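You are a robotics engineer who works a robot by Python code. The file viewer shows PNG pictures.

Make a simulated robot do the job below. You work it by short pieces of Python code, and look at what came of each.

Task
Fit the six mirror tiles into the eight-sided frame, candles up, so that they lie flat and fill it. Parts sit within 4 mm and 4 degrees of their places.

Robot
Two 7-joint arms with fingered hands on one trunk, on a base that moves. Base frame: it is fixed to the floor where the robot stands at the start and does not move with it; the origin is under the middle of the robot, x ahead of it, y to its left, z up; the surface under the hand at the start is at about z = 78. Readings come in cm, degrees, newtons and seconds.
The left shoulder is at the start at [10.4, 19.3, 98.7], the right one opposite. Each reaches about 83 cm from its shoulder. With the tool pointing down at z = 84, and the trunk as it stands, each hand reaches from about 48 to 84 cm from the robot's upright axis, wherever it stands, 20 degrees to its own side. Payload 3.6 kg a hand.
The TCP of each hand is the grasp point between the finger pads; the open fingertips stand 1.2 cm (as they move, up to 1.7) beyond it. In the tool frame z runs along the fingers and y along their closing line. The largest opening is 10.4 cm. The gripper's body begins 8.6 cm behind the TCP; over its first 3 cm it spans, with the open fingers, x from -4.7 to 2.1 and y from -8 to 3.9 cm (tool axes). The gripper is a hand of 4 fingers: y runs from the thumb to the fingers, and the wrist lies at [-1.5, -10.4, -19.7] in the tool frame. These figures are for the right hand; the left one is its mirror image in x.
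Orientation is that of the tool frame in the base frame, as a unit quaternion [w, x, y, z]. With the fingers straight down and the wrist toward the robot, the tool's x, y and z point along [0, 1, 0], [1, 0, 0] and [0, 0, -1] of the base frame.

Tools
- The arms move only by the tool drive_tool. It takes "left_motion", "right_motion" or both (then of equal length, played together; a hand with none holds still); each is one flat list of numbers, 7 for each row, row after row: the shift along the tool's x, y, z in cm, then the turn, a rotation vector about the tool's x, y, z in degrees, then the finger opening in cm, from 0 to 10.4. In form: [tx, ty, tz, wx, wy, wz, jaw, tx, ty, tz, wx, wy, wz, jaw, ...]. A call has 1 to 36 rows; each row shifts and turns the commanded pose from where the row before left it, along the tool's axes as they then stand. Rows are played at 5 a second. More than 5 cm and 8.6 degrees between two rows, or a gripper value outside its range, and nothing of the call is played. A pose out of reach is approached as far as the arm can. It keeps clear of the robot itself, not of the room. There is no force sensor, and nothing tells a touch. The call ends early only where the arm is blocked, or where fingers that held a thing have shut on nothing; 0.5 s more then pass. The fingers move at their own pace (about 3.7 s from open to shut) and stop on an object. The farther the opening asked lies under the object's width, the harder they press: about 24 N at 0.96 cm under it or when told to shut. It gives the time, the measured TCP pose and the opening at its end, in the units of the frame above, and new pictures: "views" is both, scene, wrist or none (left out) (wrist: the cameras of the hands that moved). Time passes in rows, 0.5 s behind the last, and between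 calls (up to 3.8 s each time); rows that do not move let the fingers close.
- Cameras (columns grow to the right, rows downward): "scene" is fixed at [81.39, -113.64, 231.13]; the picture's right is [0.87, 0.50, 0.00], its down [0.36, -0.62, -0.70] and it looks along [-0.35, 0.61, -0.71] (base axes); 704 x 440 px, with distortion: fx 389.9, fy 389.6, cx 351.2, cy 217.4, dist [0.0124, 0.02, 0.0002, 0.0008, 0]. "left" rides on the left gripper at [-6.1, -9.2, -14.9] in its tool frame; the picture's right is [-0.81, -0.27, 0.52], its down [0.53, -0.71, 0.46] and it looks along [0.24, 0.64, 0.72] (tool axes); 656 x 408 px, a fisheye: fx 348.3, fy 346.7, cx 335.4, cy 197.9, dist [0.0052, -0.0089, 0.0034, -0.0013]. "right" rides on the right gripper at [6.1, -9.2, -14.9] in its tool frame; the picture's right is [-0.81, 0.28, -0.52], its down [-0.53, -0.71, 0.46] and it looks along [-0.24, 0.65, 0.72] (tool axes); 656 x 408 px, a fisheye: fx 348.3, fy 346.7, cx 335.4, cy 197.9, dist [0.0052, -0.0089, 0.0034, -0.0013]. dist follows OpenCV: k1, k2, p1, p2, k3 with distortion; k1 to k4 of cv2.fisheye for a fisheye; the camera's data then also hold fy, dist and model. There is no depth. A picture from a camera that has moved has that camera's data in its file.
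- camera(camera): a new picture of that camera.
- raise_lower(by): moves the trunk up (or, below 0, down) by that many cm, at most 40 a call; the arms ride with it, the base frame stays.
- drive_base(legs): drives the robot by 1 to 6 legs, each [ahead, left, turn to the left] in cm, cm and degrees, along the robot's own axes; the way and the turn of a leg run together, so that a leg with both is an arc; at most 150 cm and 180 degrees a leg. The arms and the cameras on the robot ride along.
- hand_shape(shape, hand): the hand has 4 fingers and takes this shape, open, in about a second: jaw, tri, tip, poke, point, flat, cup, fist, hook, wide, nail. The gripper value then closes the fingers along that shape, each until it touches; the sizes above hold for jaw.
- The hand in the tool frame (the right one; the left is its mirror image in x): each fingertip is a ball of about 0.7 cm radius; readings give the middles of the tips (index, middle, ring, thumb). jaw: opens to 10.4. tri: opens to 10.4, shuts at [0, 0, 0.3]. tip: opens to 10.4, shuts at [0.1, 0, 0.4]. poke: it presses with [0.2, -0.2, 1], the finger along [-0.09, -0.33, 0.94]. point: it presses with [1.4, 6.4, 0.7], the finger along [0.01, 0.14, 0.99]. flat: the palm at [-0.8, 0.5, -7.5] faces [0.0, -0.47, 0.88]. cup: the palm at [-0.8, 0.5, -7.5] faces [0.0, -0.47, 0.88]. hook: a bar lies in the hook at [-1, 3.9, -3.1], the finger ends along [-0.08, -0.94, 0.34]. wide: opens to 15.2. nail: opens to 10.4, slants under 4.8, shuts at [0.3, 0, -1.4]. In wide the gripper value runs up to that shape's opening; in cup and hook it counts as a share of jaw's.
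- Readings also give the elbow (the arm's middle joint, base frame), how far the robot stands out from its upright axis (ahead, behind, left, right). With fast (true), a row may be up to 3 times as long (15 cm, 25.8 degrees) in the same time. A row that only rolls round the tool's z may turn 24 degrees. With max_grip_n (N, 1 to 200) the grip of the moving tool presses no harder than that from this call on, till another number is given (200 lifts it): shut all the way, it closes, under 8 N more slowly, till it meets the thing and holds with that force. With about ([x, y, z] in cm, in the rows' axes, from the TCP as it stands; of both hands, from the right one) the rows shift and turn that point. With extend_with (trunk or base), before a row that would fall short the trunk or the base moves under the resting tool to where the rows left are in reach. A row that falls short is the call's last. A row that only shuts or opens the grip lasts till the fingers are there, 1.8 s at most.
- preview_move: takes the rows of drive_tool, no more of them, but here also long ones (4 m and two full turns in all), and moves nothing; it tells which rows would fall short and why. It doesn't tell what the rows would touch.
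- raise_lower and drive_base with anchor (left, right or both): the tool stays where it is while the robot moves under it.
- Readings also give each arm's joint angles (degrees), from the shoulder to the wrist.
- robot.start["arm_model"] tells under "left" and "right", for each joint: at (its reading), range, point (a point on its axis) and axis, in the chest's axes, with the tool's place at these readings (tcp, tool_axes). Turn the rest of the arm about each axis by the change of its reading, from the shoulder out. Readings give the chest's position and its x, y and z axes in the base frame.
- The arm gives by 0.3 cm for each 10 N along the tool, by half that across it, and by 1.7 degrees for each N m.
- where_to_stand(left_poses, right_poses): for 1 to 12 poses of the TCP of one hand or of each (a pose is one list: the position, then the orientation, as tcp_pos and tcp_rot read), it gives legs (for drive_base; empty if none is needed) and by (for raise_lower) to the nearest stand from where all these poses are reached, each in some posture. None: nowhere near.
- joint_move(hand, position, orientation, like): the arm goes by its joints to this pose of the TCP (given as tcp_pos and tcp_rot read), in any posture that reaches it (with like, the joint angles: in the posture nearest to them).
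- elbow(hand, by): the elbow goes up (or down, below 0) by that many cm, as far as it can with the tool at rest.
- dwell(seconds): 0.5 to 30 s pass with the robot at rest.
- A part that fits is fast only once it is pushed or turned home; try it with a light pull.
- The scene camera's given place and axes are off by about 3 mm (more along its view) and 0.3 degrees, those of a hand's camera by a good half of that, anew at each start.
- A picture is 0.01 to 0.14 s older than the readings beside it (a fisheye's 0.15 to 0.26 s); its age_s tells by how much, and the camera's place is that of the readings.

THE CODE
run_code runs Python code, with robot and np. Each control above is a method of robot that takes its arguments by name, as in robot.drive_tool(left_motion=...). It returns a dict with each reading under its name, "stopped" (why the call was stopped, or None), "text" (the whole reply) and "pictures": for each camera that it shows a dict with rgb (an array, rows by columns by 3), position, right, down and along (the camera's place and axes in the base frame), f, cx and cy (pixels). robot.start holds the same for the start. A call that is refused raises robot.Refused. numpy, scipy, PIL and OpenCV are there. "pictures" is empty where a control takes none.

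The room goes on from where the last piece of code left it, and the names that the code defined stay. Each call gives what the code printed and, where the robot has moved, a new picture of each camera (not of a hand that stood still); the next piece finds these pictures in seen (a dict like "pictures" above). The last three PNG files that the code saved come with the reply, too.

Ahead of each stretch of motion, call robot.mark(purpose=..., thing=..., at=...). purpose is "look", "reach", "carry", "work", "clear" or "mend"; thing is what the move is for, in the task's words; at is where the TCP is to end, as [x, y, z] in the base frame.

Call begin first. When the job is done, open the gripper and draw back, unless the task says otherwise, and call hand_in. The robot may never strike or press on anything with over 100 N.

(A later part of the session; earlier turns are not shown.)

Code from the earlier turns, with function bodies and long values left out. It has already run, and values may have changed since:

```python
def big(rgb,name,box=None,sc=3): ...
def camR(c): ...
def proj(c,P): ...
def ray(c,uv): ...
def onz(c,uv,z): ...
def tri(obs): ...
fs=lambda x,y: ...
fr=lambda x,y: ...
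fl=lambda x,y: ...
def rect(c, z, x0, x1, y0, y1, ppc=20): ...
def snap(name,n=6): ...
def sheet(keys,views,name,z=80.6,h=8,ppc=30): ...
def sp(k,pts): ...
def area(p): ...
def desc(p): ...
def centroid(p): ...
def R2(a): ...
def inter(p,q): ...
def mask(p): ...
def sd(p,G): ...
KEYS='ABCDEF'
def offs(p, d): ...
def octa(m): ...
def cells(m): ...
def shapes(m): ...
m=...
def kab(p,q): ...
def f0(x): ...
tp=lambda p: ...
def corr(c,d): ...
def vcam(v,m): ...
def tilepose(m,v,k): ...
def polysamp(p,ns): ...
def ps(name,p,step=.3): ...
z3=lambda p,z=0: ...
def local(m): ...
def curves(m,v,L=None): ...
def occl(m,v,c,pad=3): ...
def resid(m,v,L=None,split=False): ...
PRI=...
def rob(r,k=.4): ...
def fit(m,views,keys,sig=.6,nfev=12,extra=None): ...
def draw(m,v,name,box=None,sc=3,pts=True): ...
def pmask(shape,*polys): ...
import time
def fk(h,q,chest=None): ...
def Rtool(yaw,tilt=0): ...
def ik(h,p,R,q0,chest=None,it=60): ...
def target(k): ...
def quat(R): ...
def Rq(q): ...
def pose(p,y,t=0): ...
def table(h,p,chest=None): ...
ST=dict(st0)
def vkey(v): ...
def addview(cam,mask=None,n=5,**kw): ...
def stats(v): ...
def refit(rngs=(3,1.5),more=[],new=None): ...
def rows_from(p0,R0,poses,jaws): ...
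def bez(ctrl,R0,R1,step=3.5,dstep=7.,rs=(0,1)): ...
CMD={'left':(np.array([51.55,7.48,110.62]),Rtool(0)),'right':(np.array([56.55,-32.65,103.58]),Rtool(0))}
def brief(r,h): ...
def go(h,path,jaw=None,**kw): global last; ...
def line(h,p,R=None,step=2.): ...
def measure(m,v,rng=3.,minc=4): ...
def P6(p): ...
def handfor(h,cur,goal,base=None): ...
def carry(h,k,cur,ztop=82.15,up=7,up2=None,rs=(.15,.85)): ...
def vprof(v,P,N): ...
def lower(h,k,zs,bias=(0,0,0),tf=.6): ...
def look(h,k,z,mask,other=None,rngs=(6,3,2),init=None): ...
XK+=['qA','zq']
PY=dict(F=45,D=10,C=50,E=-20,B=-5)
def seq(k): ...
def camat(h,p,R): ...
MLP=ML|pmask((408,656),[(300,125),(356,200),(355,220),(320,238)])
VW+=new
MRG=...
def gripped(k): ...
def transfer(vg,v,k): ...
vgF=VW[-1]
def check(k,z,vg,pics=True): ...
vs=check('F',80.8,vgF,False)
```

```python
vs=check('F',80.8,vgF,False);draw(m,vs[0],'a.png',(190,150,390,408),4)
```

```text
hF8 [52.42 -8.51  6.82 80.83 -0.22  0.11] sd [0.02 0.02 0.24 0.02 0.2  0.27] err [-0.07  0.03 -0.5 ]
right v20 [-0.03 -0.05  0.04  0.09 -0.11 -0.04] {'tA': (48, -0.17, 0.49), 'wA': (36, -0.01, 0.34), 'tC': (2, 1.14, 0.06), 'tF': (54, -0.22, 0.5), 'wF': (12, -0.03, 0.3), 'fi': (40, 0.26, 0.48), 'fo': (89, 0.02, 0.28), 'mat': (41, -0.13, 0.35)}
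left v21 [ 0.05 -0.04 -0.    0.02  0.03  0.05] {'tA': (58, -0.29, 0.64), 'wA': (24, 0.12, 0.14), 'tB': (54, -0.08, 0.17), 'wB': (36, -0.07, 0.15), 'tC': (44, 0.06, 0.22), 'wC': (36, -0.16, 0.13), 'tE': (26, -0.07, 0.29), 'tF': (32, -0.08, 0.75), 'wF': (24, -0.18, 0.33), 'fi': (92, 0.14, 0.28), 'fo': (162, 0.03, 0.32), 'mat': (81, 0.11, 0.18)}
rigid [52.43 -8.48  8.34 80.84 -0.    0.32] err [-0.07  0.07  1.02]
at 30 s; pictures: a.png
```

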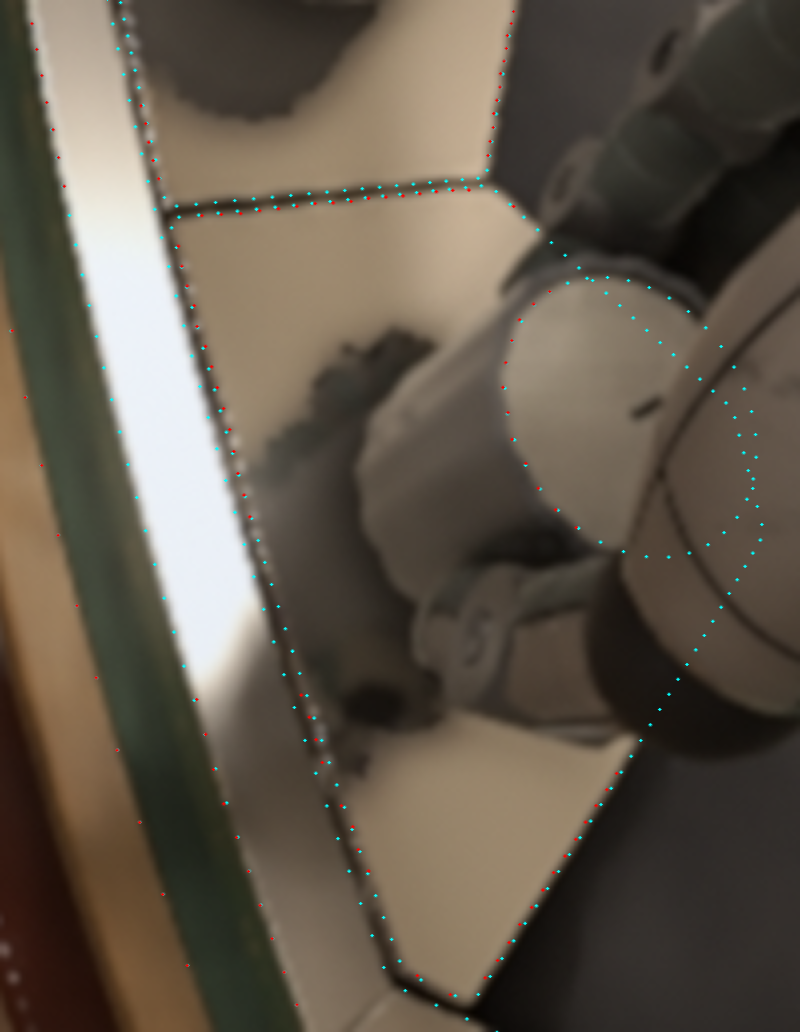

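```python
MRO=MRG|pmask((408,656),[(275,300),(345,285),(380,350),(290,360),(272,340)],[(410,110),(325,150),(312,205),(345,215)])
def release(k):
    robot.mark(purpose='clear',thing='mirror tile just set in the frame',at=[float(a) for a in CMD['right'][0]+[0,0,5]])
    go('right',[CMD['right']],5.8)
    vs=look('right',k,80.8,MRO,MLP,rngs=(4,2.5,1.5))
    m['q'+k]=m[ST[k]][:3].copy();ST[k]='q'+k;vs[0]['st']=dict(ST);VW.append(vs[0]);XK.append('q'+k)
    return vs
def reachpath(k,z=82.4,up=10):
    p0,R0=CMD['right'];p1=np.r_[m['p'+k][:2],z];u=np.array([0,0,1.]);top=p0[2]+up
    return bez([p0,p0+u*up*.8,p0+u*up,p0+u*up,np.r_[p1[:2],top],np.r_[p1[:2],top],np.r_[p1[:2],top-2],p1],R0,Rtool(PY[k]),3.2,7,(.12,.85))
vs=release('F')
path=reachpath('D');print(np.array([p for p,_ in path]))
robot.mark(purpose='reach',thing='mirror tile at the far right, by its candle',at=[float(a) for a in path[-1][0]])
def clear_ok(path,k0,k1):
    a,b=CMD['right'][0],path[-1][0]
    P=np.array([a]+[p for p,_ in path]);t=np.linspace(0,len(P)-1,300);P=np.array([np.interp(t,np.arange(len(P)),P[:,i]) for i in range(3)]).T
    low=P[P[:,2]<86.7];return np.minimum(np.linalg.norm((low-a)[:,:2],axis=1),np.linalg.norm((low-b)[:,:2],axis=1)).max()
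print(clear_ok(path,'F','D'));assert clear_ok(path,'F','D')<.4
go('right',path,[5.8]*4+[6.3]*(len(path)-4));
```

```text
t 31.5 stopped None | pos [52.38, -8.46, 83.05] cmd [52.33 -8.44 82.94] rot err [ 0.24  0.27 -0.19] w 5.79
  tips [[0.95, 3.57, 0.35], [-0.91, 3.57, 0.36], [-2.46, -0.69, -5.56], [0.04, -3.67, 0.32]] q [108.8, 54.0, -58.0, 130.3, 80.1, -73.9, 17.0] elbow [37.35, -42.98, 93.01] chest [15.77, -0.0, 99.89]
hF9 [52.44 -8.56  6.85 80.78 -0.03 -0.34] sd [0.02 0.01 0.25 0.02 0.18 0.32] err [-0.06 -0.02 -0.47]
right v22 [-0.03  0.04  0.02  0.03 -0.1   0.05] {'tA': (62, -0.32, 0.47), 'wA': (36, -0.02, 0.34), 'tC': (2, 1.04, 0.01), 'tF': (52, -0.14, 0.57), 'wF': (15, -0.03, 0.29), 'fi': (38, 0.22, 0.43), 'fo': (85, 0.02, 0.25), 'mat': (41, -0.1, 0.4)}
left v23 [ 0.05 -0.05  0.    0.02  0.03  0.03] {'tA': (59, 0.04, 0.56), 'wA': (24, 0.07, 0.16), 'tB': (54, -0.03, 0.15), 'wB': (36, -0.09, 0.15), 'tC': (44, 0.07, 0.22), 'wC': (36, -0.17, 0.13), 'tE': (26, -0.07, 0.34), 'tF': (20, 0.11, 0.55), 'wF': (28, -0.18, 0.29), 'fi': (94, 0.16, 0.31), 'fo': (162, 0.03, 0.35), 'mat': (80, 0.11, 0.18)}
[[ 52.33  -8.44  84.39]
 [ 52.34  -8.46  86.17]
 [ 52.5   -8.62  88.23]
 [ 53.32  -9.48  90.19]
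 [ 54.91 -11.14  91.29]
 [ 56.78 -13.09  91.85]
 [ 58.78 -15.17  92.18]
 [ 60.87 -17.36  92.38]
 [ 63.03 -19.61  92.5 ]
 [ 65.23 -21.89  92.55]
 [ 67.43 -24.2   92.55]
 [ 69.63 -26.48  92.48]
 [ 71.78 -28.73  92.35]
 [ 73.87 -30.91  92.12]
 [ 75.87 -33.    91.75]
 [ 77.72 -34.93  91.09]
 [ 79.23 -36.5   89.8 ]
 [ 79.89 -37.19  87.7 ]
 [ 80.01 -37.31  85.63]
 [ 80.02 -37.33  83.85]
 [ 80.02 -37.33  82.4 ]]
0.09584803482812286
t 36.1 stopped None | pos [80.01, -37.4, 82.6] cmd [ 80.02 -37.33  82.4 ] rot err [-0.15 -0.18  0.3 ] w 6.3
  tips [[0.86, 3.86, 0.4], [-0.93, 3.83, 0.37], [-2.46, -0.69, -5.56], [0.02, -3.89, 0.35]] q [118.0, 43.1, -55.7, 50.3, 71.6, -68.2, -8.8] elbow [41.75, -38.81, 95.78] chest [15.75, -0.01, 99.98]
at 36 s; pictures: scene, right
```

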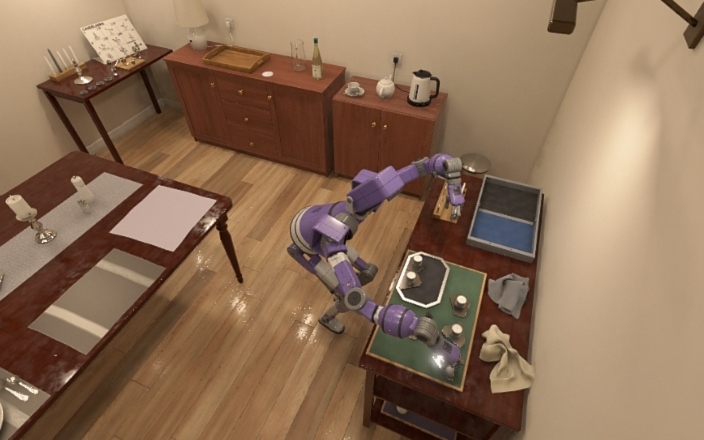

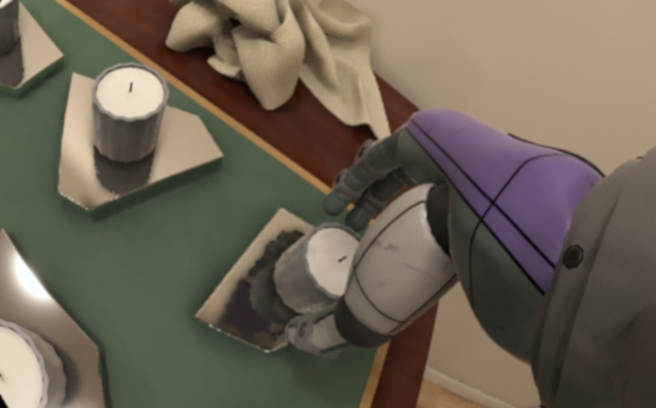

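```python
_measure2=measure
def measure(m,v,rng=3.,minc=4):
    _measure2(m,v,rng,minc);C=curves(m,v);sh=shapes(m)[0]
    FI=offs(octa(m),-m['rim'][0])@R2(m['fr'][2]).T+m['fr'][:2];inn={}
    for k in KEYS:
        R,t=tilepose(m,v,k)
        if sd(FI,t[None,:2])[0]<0 and t[2]<81.1: inn[k]=sh[k]@R[:2,:2].T+t[:2]
    for k in inn:
        if 't'+k not in v['obs']: continue
        idx,pt,nn,w=v['obs']['t'+k];Q=(C['t'+k][0]+.6*C['t'+k][1])[idx,:2];nb=sd(FI,Q)>0
        for j in inn:
            if j!=k: nb|=sd(inn[j],Q)<0
        v['obs']['t'+k]=(idx,pt,nn,w*np.where(nb,.35 if v['cam']=='right' else .15,1))
new=[addview('right',MRO),addview('left',MLP)]
for v in new:
    for rng in(5,2.5):
        measure(m,v,rng);fit(m,[v],[v['key']])
t=time.time();VW+=new;sdv=refit((2,),XK);print(time.time()-t)
def report():
    for k in('gap','oct','bp','ip','fr','rim','zf','zt','zq'): print(k,m[k],sdv[k])
    for k in KEYS: print(k,ST[k],m[ST[k]],(m[ST[k]][:3]-target(k)) if ST[k][0]=='q' else '')
report()
for v in new: stats(v)
draw(m,new[0],'a.png',(0,0,440,408),3);draw(m,new[1],'b.png',(380,0,600,220),4)
go('right',[CMD['right']],2.5,max_grip_n=18);
```

```text
15.025280714035034
gap [0.12] [0.01]
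oct [13.54  8.84  4.04] [0.04 0.03 0.02]
bp [ 5.13  0.6   3.6   4.52  1.37 -3.38] [0.03 0.03 0.06 0.04 0.02 0.03]
ip [-0.42  6.55 -3.13  1.49  0.13 -3.09 -0.26 -5.32] [0.02 0.03 0.02 0.02 0.02 0.03 0.03 0.03]
fr [57.19 -4.27  7.31] [0.07 0.06 0.07]
rim [0.05 1.34] [0.03 0.03]
zf [80.62] [0.11]
zt [80.2] [0.11]
zq [80.79] [0.11]
A qA [51.26  1.93  6.5 ] [-0.03  0.02 -0.82]
B pB [ 76.53  -9.02 -82.56] 
C pC [ 79.37 -23.27  27.07] 
D pD [ 80.06 -37.35 -32.7 ] 
E pE [ 66.02 -29.04 -92.67] 
F qF [52.45 -8.55  7.34] [-0.08  0.02  0.03]
right v24 [ 0.04 -0.04 -0.16  0.05 -0.03 -0.02] {'tC': (27, -0.08, 0.25), 'wC': (14, 0.12, 0.93), 'tD': (27, 0.03, 0.3), 'wD': (4, 0.5, 1.06), 'tE': (6, -0.9, 0.22), 'wE': (7, 0.59, 1.09)}
left v25 [ 0.02 -0.04  0.    0.02  0.02  0.03] {'tA': (52, -0.16, 0.58), 'wA': (36, 0.08, 0.14), 'tB': (55, -0.06, 0.18), 'wB': (36, -0.09, 0.15), 'tC': (32, -0.06, 0.44), 'wC': (36, -0.18, 0.14), 'tE': (17, -0.06, 0.76), 'tF': (25, -0.02, 0.2), 'wF': (36, 0.03, 0.17), 'fi': (102, 0.2, 0.31), 'fo': (140, 0.02, 0.22), 'mat': (81, 0.1, 0.19)}
t 37.6 stopped None | pos [80.03, -37.39, 82.57] cmd [ 80.02 -37.33  82.4 ] rot err [-0.13 -0.34  0.3 ] w 3.22
  tips [[0.85, 2.17, 0.39], [-0.95, 2.32, 0.47], [-2.47, -0.73, -6.1], [0.01, -2.65, 0.25]] q [117.9, 43.1, -55.7, 50.3, 71.6, -68.1, -8.9] elbow [41.75, -38.81, 95.78] chest [15.76, -0.0, 99.98]
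at 38 s; pictures: scene, right, a.png, b.png
```

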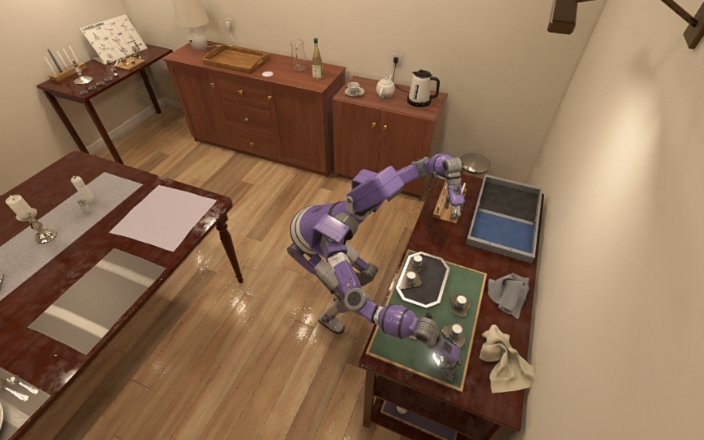

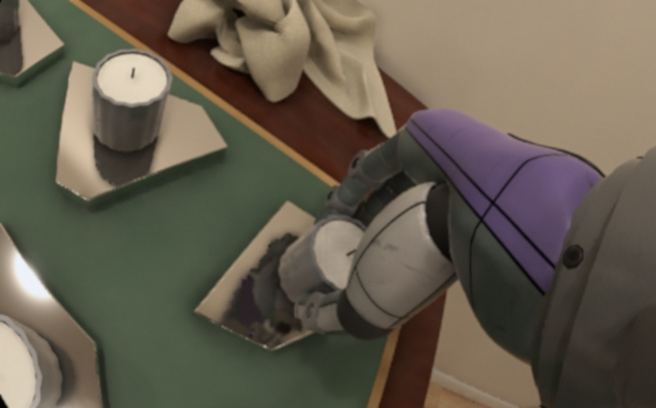

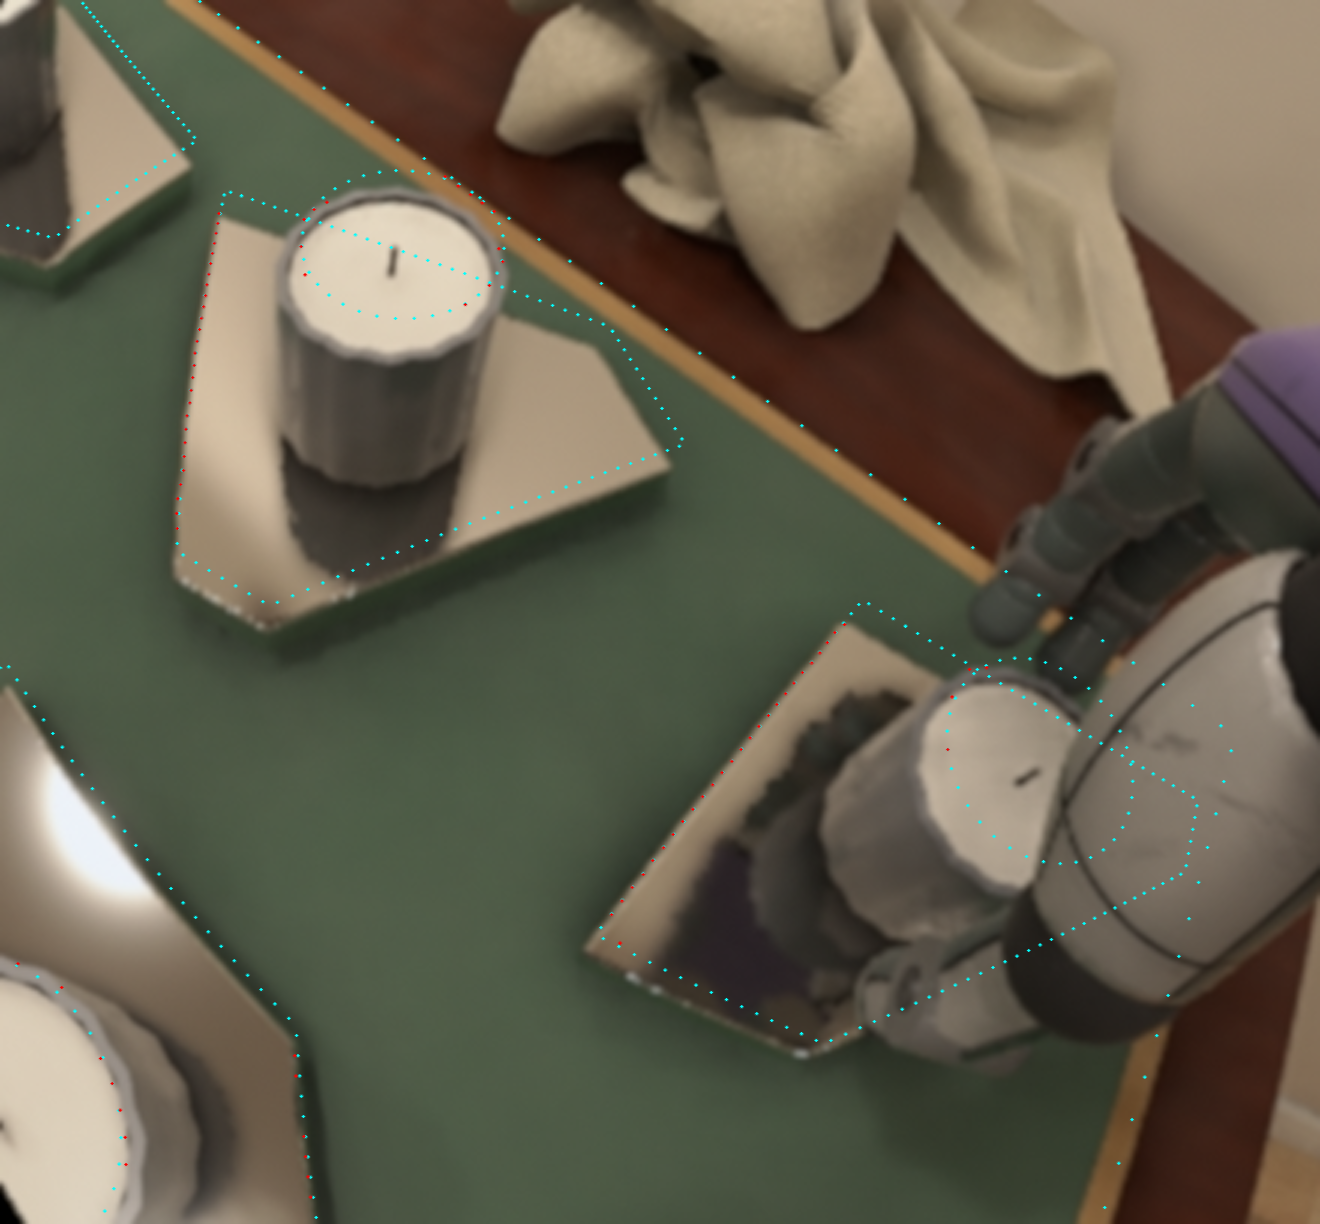

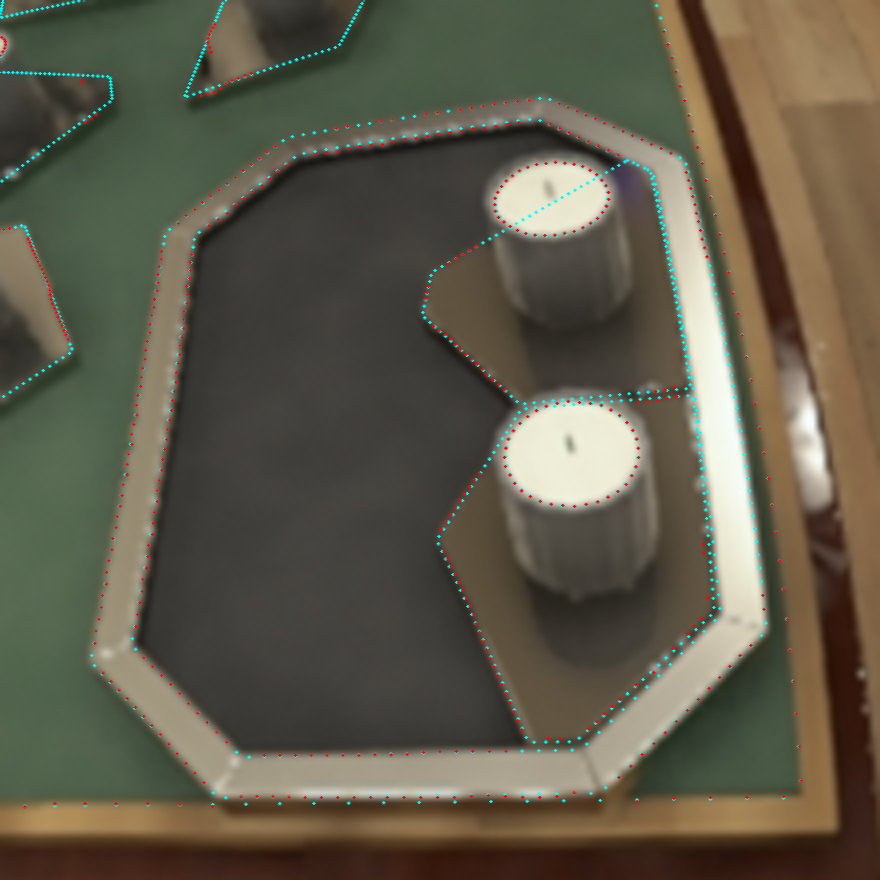

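```python
v=new[0];m[v['key']][:3]=camR(v['c'])@[0,0,.9];PRI[v['key']]=(m[v['key']].copy(),np.array([.6,.6,.6,.5,.5,.5]))
for rng in(6,3,2):
    measure(m,v,rng);fit(m,[v],[v['key']])
stats(v)
cur=gripped('D');vgD=VW[-1]
sdv=refit((2,),XK,[v,vgD]);report();cur=np.r_[m[ST['D']][:4],0,0]
def carry(h,k,cur,ztop=82.3,top=92,rs=(.15,.85),bias=(0,0,0)):
    p1,R1=handfor(h,cur,np.r_[target(k)+bias,ztop,0,0]);p0,R0=CMD[h];a=lambda p,z:np.r_[p[:2],z]
    return bez([p0,a(p0,top-2),a(p0,top),a(p0,top),a(p1,top),a(p1,top),a(p1,top-2),p1],R0,R1,3.,7.,rs)
def tileclear(k,cur,path):
    # least side gap of the carried tile to other candles while it is lower than 1 cm above their wicks
    p0,R0=CMD['right'];Rc,tc=P6(cur);sh=z3(shapes(m)[0][k],-1);loc=(sh@Rc.T+tc-p0)@R0;pp=[(p0,R0)]+path;out={}
    for (a,Ra),(b,Rb) in zip(pp,pp[1:]):
        for u in np.linspace(0,1,6):
            P=(loc@Ra.T+a)*(1-u)+(loc@Rb.T+b)*u
            for j in KEYS:
                top=(84.9 if ST[j][0]=='p' else 85.5)+.8
                if j!=k and P[:,2].min()<top: out[j]=min(out.get(j,99),round(float(sd(P[:,:2],m[ST[j]][None,:2])[0]-2.15),2))
    return out
path=carry('right','D',cur);tc=tileclear('D',cur,path);print(tc,len(path));assert min(tc.values())>1
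robot.mark(purpose='carry',thing='mirror tile into the right end of the frame',at=[float(a) for a in path[-1][0]-[0,0,1.5]])
go('right',path+[path[-1]]*2);
```

```text
right v24 [ 0.53 -0.57 -0.5  -0.08 -0.17 -0.15] {'tB': (38, -0.11, 0.09), 'tC': (72, -0.26, 0.32), 'wC': (36, -0.09, 0.32), 'tD': (48, 0.07, 0.61), 'wD': (19, -0.11, 0.31), 'tE': (25, -0.12, 0.62), 'wE': (11, -0.04, 0.12), 'mat': (27, -0.27, 0.18)}
hD10 [ 79.88 -37.36 -33.87  80.22   0.08   0.3 ] sd [0.02 0.01 0.16 0.04 0.22 0.21] err [ 22.17 -22.66 -41.19]
right v26 [ 0.04 -0.    0.07 -0.01 -0.06 -0.09] {'tB': (31, 0.01, 0.08), 'tC': (73, -0.25, 0.32), 'wC': (36, -0.16, 0.3), 'tD': (53, 0.02, 0.49), 'wD': (16, -0.02, 0.32), 'tE': (23, -0.12, 0.66), 'wE': (10, -0.13, 0.22), 'mat': (26, -0.38, 0.31)}
moved by grip [-0.18 -0.01 -1.17  0.01  0.08  0.3 ]
gap [0.13] [0.01]
oct [13.53  8.84  4.04] [0.03 0.03 0.02]
bp [ 5.11  0.57  3.6   4.52  1.36 -3.38] [0.03 0.02 0.04 0.04 0.02 0.03]
ip [-0.42  6.54 -3.12  1.48  0.12 -3.11 -0.23 -5.31] [0.02 0.02 0.02 0.02 0.02 0.02 0.02 0.02]
fr [57.19 -4.25  7.31] [0.07 0.06 0.07]
rim [0.04 1.32] [0.03 0.03]
zf [80.66] [0.11]
zt [80.25] [0.11]
zq [80.83] [0.11]
A qA [51.27  1.93  6.47] [-0.03  0.02 -0.84]
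B pB [ 76.51  -9.01 -82.49] 
C pC [ 79.35 -23.24  27.14] 
D hD10 [ 79.85 -37.3  -33.82  80.26   0.     0.11] 
E pE [ 66.01 -29.01 -92.68] 
F qF [52.45 -8.53  7.48] [-0.08  0.03  0.17]
{'A': 10.87, 'B': 10.16, 'C': 7.44, 'E': 4.27, 'F': 2.11} 18
t 41.7 stopped None | pos [57.96, -14.67, 84.48] cmd [ 57.87 -14.58  84.44] rot err [-0.25 -0.03 -0.03] w 3.12
  tips [[0.85, 2.17, 0.39], [-0.95, 2.32, 0.47], [-2.56, -0.38, -6.51], [0.01, -2.65, 0.25]] q [109.0, 58.3, -55.0, 118.2, 85.7, -73.9, 5.4] elbow [34.99, -44.22, 94.19] chest [15.76, -0.0, 99.99]
at 42 s; pictures: scene, right, g.png
```

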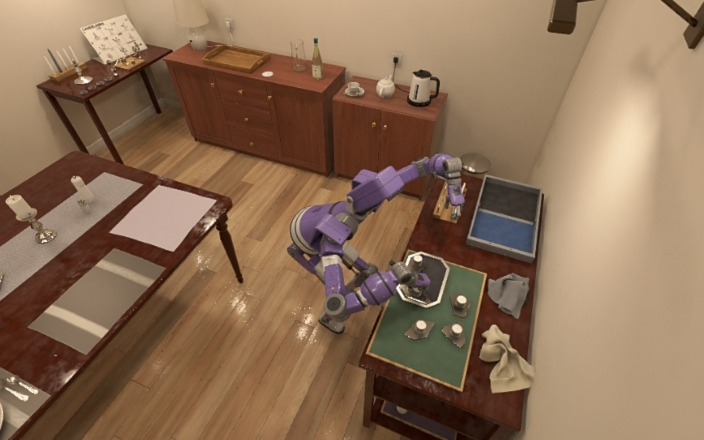

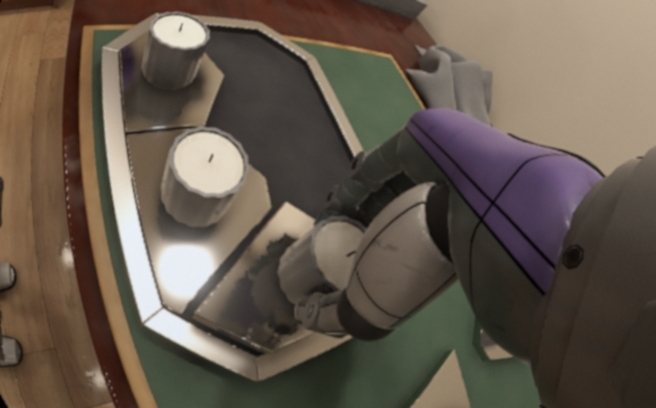

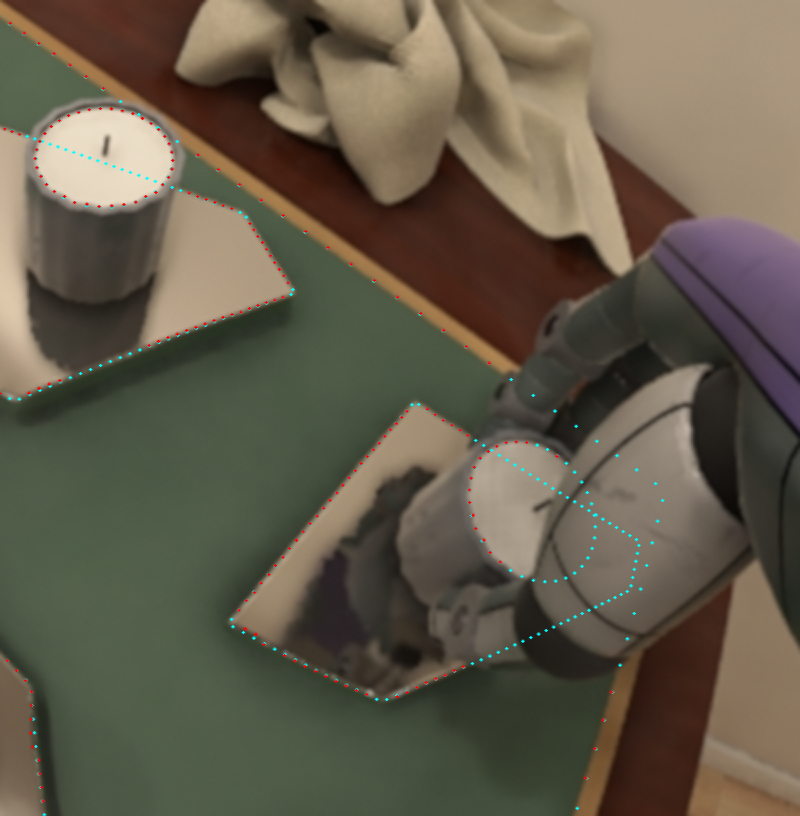

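```python
vs=check('D',82.3,vgD)
```

```text
hD11 [ 57.86 -14.75   7.63  82.28  -0.6    0.74] sd [0.01 0.01 0.18 0.02 0.2  0.2 ] err [ 0.14 -0.07  0.32]
right v27 [ 0.09  0.04 -0.08  0.04 -0.13 -0.15] {'tA': (37, -0.04, 0.4), 'wA': (36, -0.16, 0.25), 'tC': (14, 0.34, 0.2), 'tD': (50, -0.02, 0.53), 'wD': (18, 0.01, 0.31), 'tE': (34, 0.08, 0.24), 'tF': (68, -0.69, 0.61), 'wF': (36, 0.03, 0.23), 'fi': (52, 0.44, 0.61), 'fo': (105, -0.03, 0.24), 'mat': (55, 0.3, 0.44)}
left v28 [ 0.06 -0.08  0.    0.01 -0.01  0.05] {'tA': (51, 0.06, 0.57), 'wA': (36, 0.07, 0.17), 'tB': (54, -0.07, 0.16), 'wB': (36, -0.1, 0.14), 'tC': (44, 0.11, 0.18), 'wC': (36, -0.22, 0.11), 'tD': (41, 0.4, 0.22), 'wD': (32, -0.29, 0.26), 'tE': (25, -0.15, 0.25), 'tF': (21, 0.27, 0.44), 'wF': (20, -0.06, 0.16), 'fi': (71, 0.14, 0.18), 'fo': (125, -0.01, 0.27), 'mat': (80, 0.1, 0.2)}
rigid [ 57.88 -14.69   7.27  82.34  -0.39   0.18] err [ 0.15 -0.02 -0.04]
at 42 s; pictures: a.png, b.png
```

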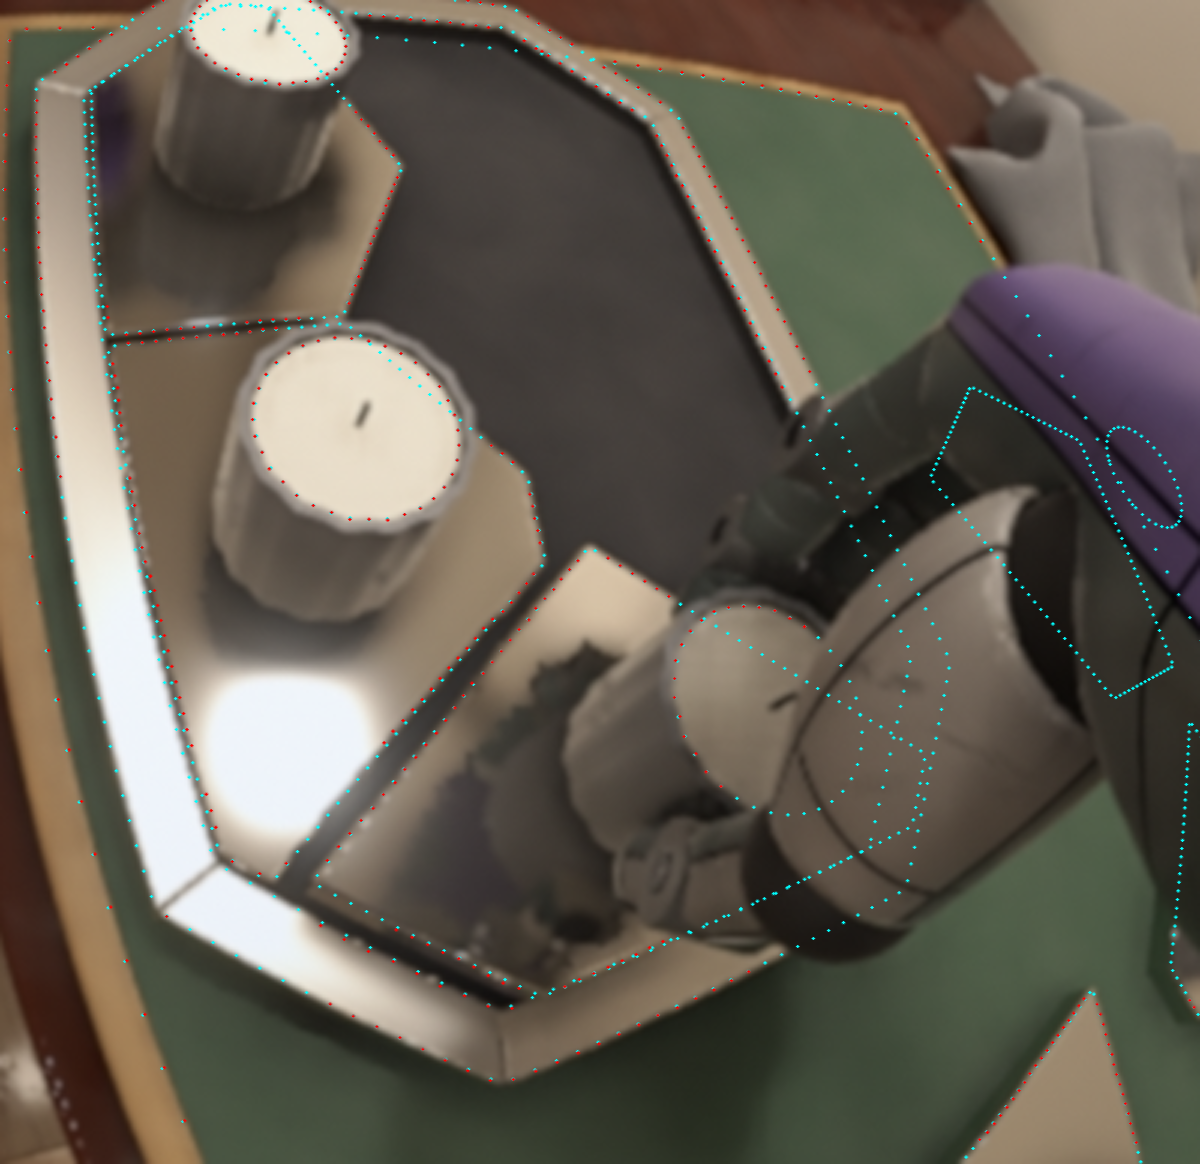

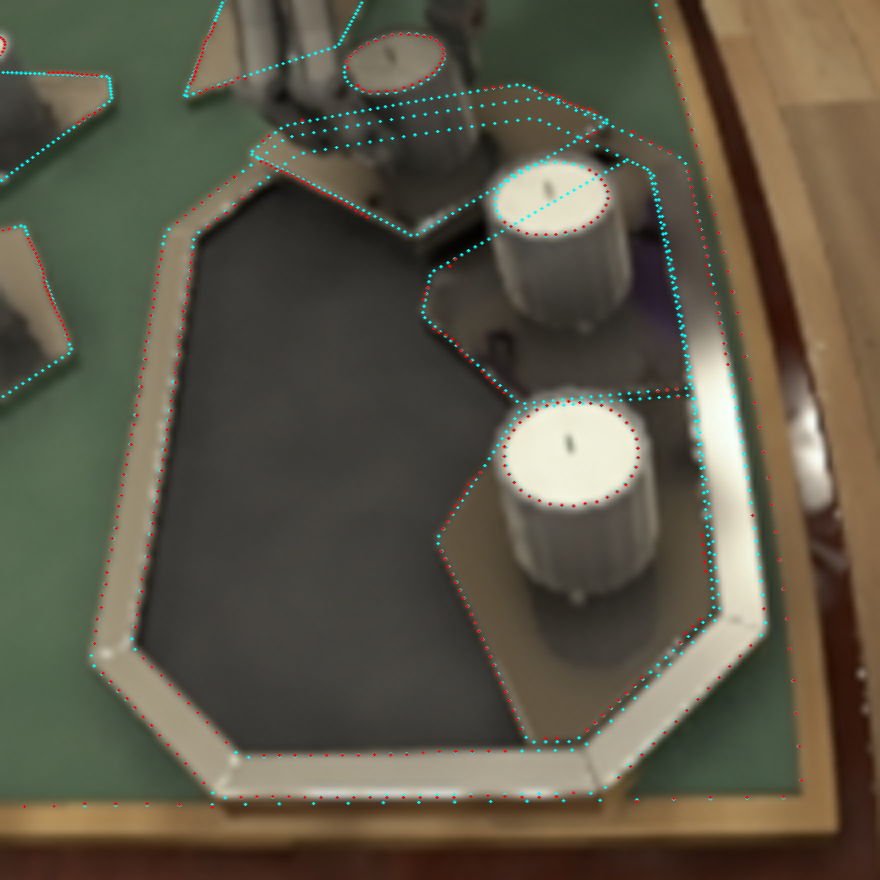

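```python
VW.append(vs[0]);XK.append(ST['D']);sdv=refit((2,),XK,[vs[0]]);report()
vs=check('D',82.3,vgD,False)
lower('right','D',[82.1,81.85,81.55,81.25,81.25,81.25],bias=(-.03,0,0),tf=.5);
vs=check('D',81.25,vgD)
```

```text
gap [0.14] [0.01]
oct [13.54  8.85  4.04] [0.03 0.03 0.02]
bp [ 5.11  0.57  3.6   4.53  1.36 -3.39] [0.03 0.02 0.04 0.03 0.02 0.02]
ip [-0.42  6.55 -3.13  1.48  0.12 -3.11 -0.24 -5.32] [0.01 0.02 0.02 0.02 0.02 0.02 0.02 0.02]
fr [57.2  -4.25  7.3 ] [0.06 0.06 0.07]
rim [0.04 1.32] [0.03 0.03]
zf [80.66] [0.11]
zt [80.25] [0.11]
zq [80.84] [0.11]
A qA [51.26  1.94  6.48] [-0.03  0.03 -0.82]
B pB [ 76.51  -9.01 -82.5 ] 
C pC [ 79.35 -23.24  27.14] 
D hD11 [ 57.89 -14.71   7.59  82.23  -0.55   0.58] 
E pE [ 66.01 -29.01 -92.69] 
F qF [52.43 -8.5   7.65] [-0.1   0.06  0.34]
hD12 [ 57.85 -14.73   7.62  82.29  -0.56   0.71] sd [0.01 0.01 0.18 0.02 0.2  0.2 ] err [ 0.13 -0.05  0.31]
right v29 [ 0.07  0.02 -0.08  0.01 -0.09 -0.12] {'tA': (37, -0.05, 0.36), 'wA': (36, -0.17, 0.25), 'tC': (14, 0.34, 0.23), 'tD': (50, -0.02, 0.55), 'wD': (18, 0.01, 0.3), 'tE': (34, 0.12, 0.23), 'tF': (71, -0.5, 0.62), 'wF': (36, 0.04, 0.2), 'fi': (52, 0.42, 0.56), 'fo': (108, -0.02, 0.17), 'mat': (55, 0.22, 0.35)}
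left v30 [ 0.06 -0.08 -0.01  0.01 -0.01  0.05] {'tA': (51, 0.07, 0.57), 'wA': (36, 0.08, 0.18), 'tB': (54, -0.06, 0.16), 'wB': (36, -0.1, 0.15), 'tC': (44, 0.11, 0.17), 'wC': (36, -0.23, 0.11), 'tD': (41, 0.39, 0.23), 'wD': (32, -0.29, 0.26), 'tE': (25, -0.18, 0.25), 'tF': (21, 0.17, 0.45), 'wF': (21, -0.09, 0.17), 'fi': (71, 0.14, 0.18), 'fo': (133, -0.0, 0.25), 'mat': (80, 0.08, 0.2)}
rigid [ 57.86 -14.69   7.24  82.36  -0.38   0.14] err [ 0.14 -0.   -0.06]
t 43.0 stopped None | pos [57.86, -14.68, 83.43] cmd [ 57.69 -14.56  83.37] rot err [-0.38  0.14  0.2 ] w 3.12
  tips [[0.85, 2.17, 0.39], [-0.95, 2.32, 0.47], [-2.56, -0.38, -6.51], [0.01, -2.65, 0.25]] q [107.4, 58.9, -55.3, 119.1, 84.6, -72.6, 5.3] elbow [34.76, -44.54, 93.61] chest [15.75, -0.0, 99.99]
hD13 [ 57.69 -14.74   7.64  81.16  -0.49   0.56] sd [0.02 0.01 0.18 0.02 0.21 0.23] err [-0.03 -0.05  0.34]
right v31 [ 0.03  0.06  0.03  0.04  0.   -0.08] {'tA': (31, -0.04, 0.21), 'wA': (30, -0.18, 0.34), 'tC': (6, 0.56, 0.48), 'tD': (52, -0.02, 0.38), 'wD': (18, -0.01, 0.37), 'tE': (36, 0.03, 0.23), 'tF': (60, -0.49, 0.49), 'wF': (36, 0.08, 0.25), 'fi': (43, 0.57, 0.18), 'fo': (106, 0.01, 0.22), 'mat': (56, 0.14, 0.35)}
left v32 [ 0.03 -0.05  0.    0.    0.02  0.04] {'tA': (50, -0.22, 0.61), 'wA': (36, 0.12, 0.16), 'tB': (54, -0.07, 0.15), 'wB': (36, -0.09, 0.16), 'tC': (44, 0.04, 0.21), 'wC': (36, -0.21, 0.13), 'tD': (27, 0.54, 0.43), 'wD': (33, -0.27, 0.35), 'tE': (26, -0.09, 0.2), 'tF': (20, 0.38, 0.38), 'wF': (13, -0.23, 0.2), 'fi': (71, 0.1, 0.18), 'fo': (146, -0.03, 0.25), 'mat': (81, 0.06, 0.19)}
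rigid [ 57.68 -14.69   7.14  81.24  -0.38   0.09] err [-0.03 -0.01 -0.16]
at 43 s; pictures: scene, right, a.png, b.png
```

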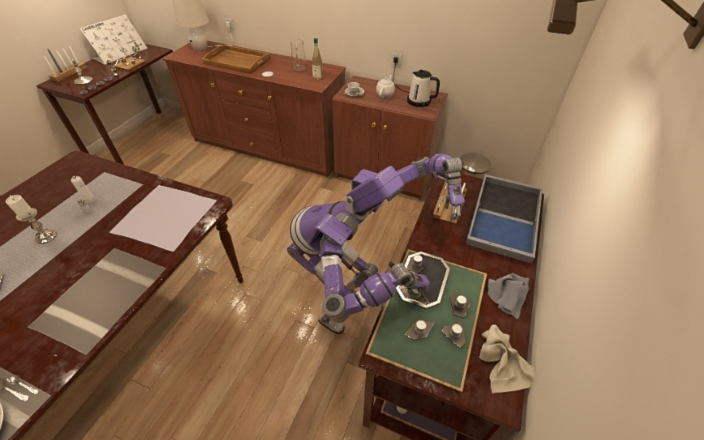

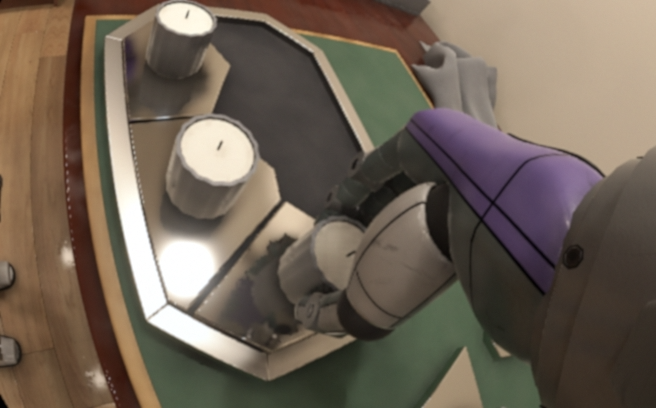

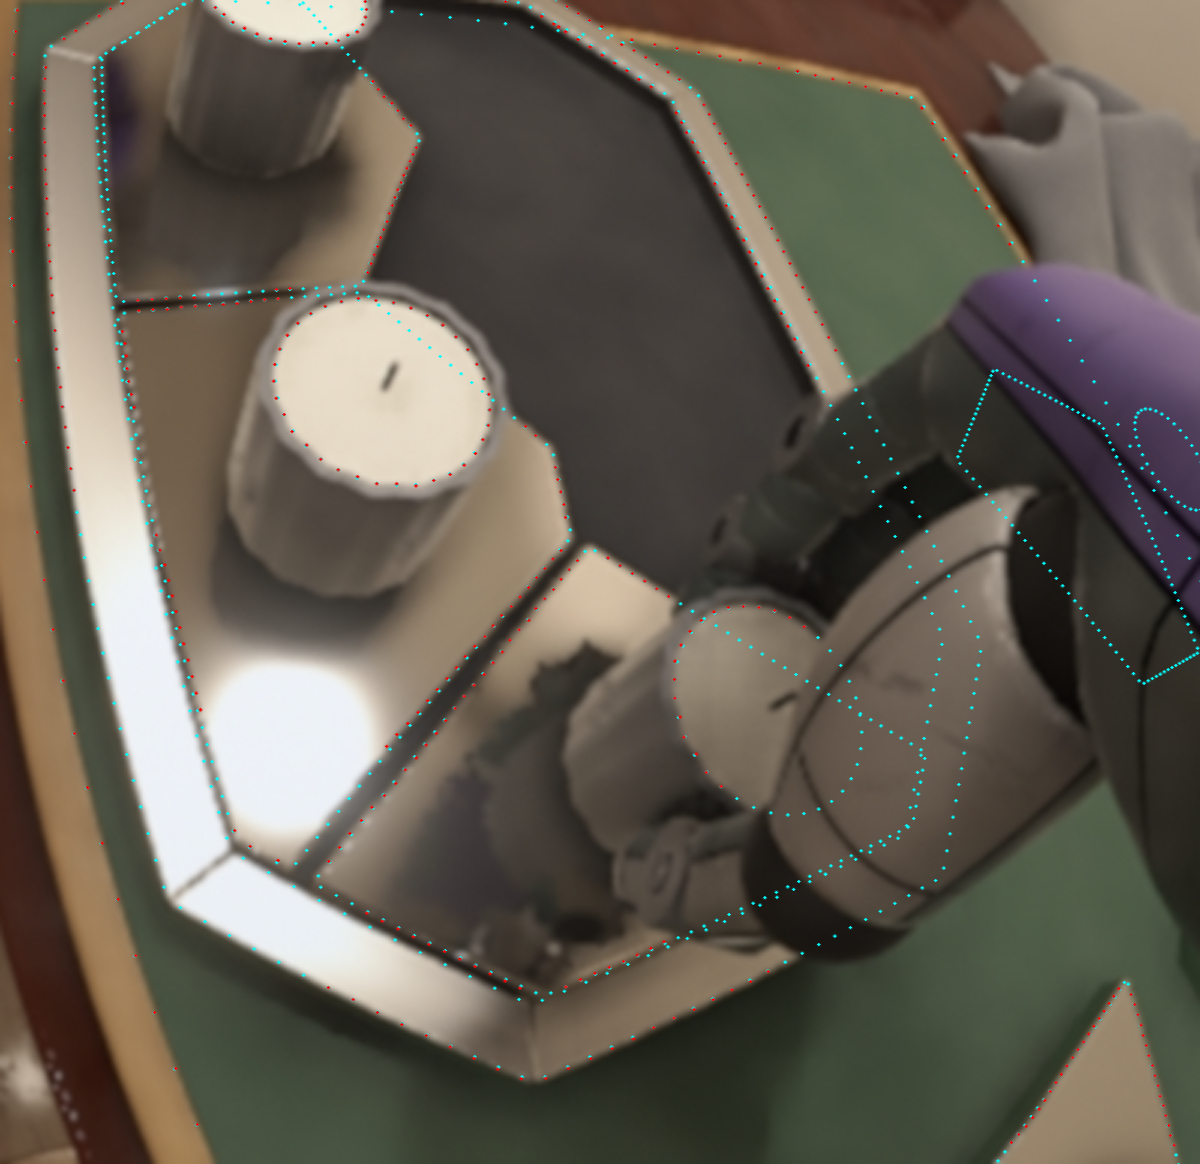

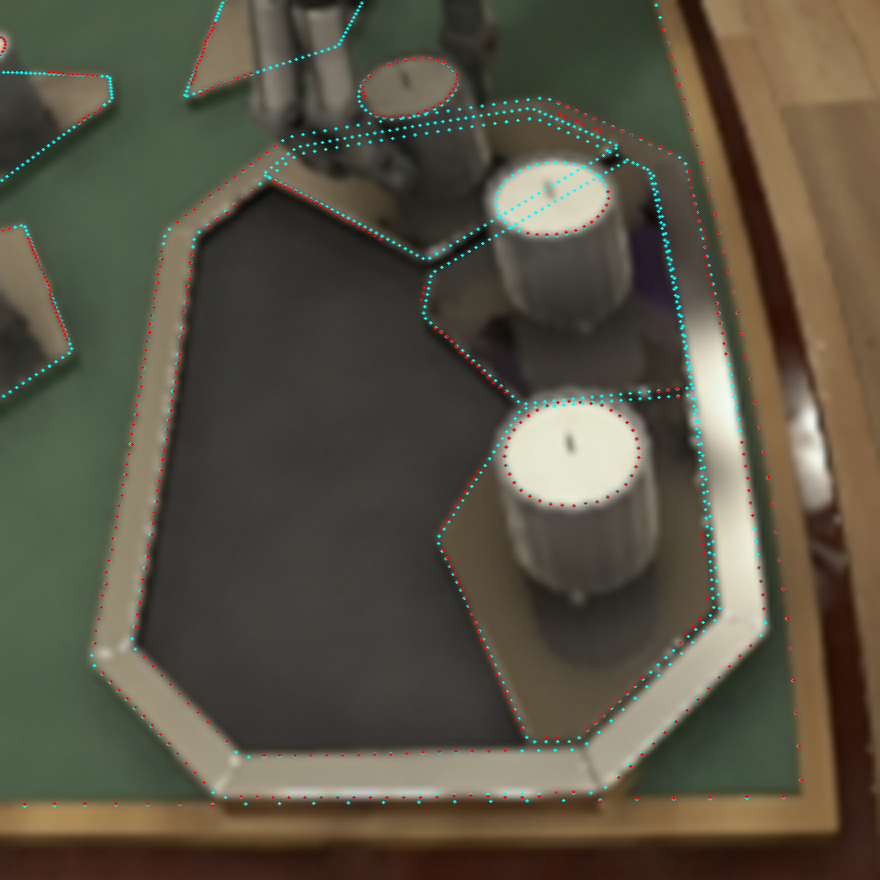

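```python
def down(dz):
    p,R=CMD['right'];go('right',[(p-[0,0,dz*.6],R),(p-[0,0,dz],R)])
down(.35)
vs=release('D');e=m['qD']-target('D');assert np.abs(e[:2]).max()<.15 and abs(e[2])<1
PY.update(C=27,B=-37)
def reach(k,thing):
    path=reachpath(k,82.45);assert clear_ok(path,0,0)<.4
    pp=path+seq(k)[2:];t=robot.preview_move(right_motion=rows_from(*CMD['right'],pp,[6]*len(pp)))['text'];print(t);assert t.startswith('every')
    robot.mark(purpose='reach',thing=thing,at=[float(a) for a in path[-1][0]])
    go('right',path,[5.8]*4+[6.3]*(len(path)-4))
reach('C','mirror tile at the far middle right, by its candle')
```

```text
t 43.7 stopped None | pos [57.73, -14.49, 83.09] cmd [ 57.69 -14.56  83.02] rot err [-0.31 -0.    0.2 ] w 3.12
  tips [[0.85, 2.17, 0.39], [-0.95, 2.32, 0.47], [-2.56, -0.38, -6.51], [0.01, -2.65, 0.25]] q [106.9, 58.9, -55.5, 119.3, 84.1, -72.2, 5.5] elbow [34.78, -44.54, 93.87] chest [15.75, -0.0, 99.99]
t 45.0 stopped None | pos [57.74, -14.5, 83.08] cmd [ 57.69 -14.56  83.02] rot err [-0.31 -0.    0.2 ] w 5.84
  tips [[0.91, 3.54, 0.42], [-0.89, 3.64, 0.39], [-2.48, -0.77, -5.6], [-0.01, -3.78, 0.26]] q [106.9, 58.9, -55.5, 119.2, 84.1, -72.2, 5.4] elbow [34.78, -44.54, 93.87] chest [15.75, -0.0, 99.99]
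hD14 [ 57.67 -14.65   8.06  80.82   0.06  -0.27] sd [0.03 0.02 0.41 0.02 0.28 0.31] err [-0.04  0.03  0.76]
right v33 [-0.13 -0.04  0.1  -0.01  0.06 -0.14] {'tA': (29, -0.04, 0.26), 'wA': (26, -0.17, 0.33), 'tC': (6, 0.8, 0.35), 'tD': (45, -0.07, 0.52), 'wD': (18, 0.02, 0.34), 'tE': (36, -0.01, 0.28), 'tF': (68, -0.53, 0.57), 'wF': (36, 0.06, 0.22), 'fi': (41, 0.55, 0.28), 'fo': (103, -0.0, 0.23), 'mat': (56, 0.09, 0.38)}
left v34 [ 0.04 -0.06 -0.   -0.01  0.    0.04] {'tA': (53, 0.09, 0.59), 'wA': (36, 0.07, 0.17), 'tB': (54, -0.05, 0.15), 'wB': (36, -0.08, 0.16), 'tC': (44, 0.07, 0.22), 'wC': (36, -0.22, 0.11), 'tD': (24, 0.39, 0.49), 'wD': (36, -0.21, 0.23), 'tE': (25, -0.05, 0.33), 'tF': (16, 0.32, 0.54), 'wF': (10, -0.23, 0.18), 'fi': (71, 0.1, 0.18), 'fo': (149, 0.02, 0.25), 'mat': (80, 0.09, 0.17)}
every row is in reach
right fingertips at the last pose, as now bent (base frame): [[66.6, -7.6, 88.6], [66.8, -9.4, 88.6], [62.7, -11.5, 94.6], [59.3, -9.5, 88.7]]
t 48.4 stopped None | pos [79.69, -23.15, 82.46] cmd [ 79.35 -23.24  82.45] rot err [-0.04  0.16  0.07] w 6.3
  tips [[0.86, 3.9, 0.43], [-0.94, 3.82, 0.4], [-2.48, -0.77, -5.6], [0.01, -3.99, 0.34]] q [117.5, 36.4, -58.8, 61.0, 74.8, -70.0, -8.2] elbow [43.7, -35.94, 95.04] chest [15.82, 0.02, 99.85]
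at 48 s; pictures: scene, right
```

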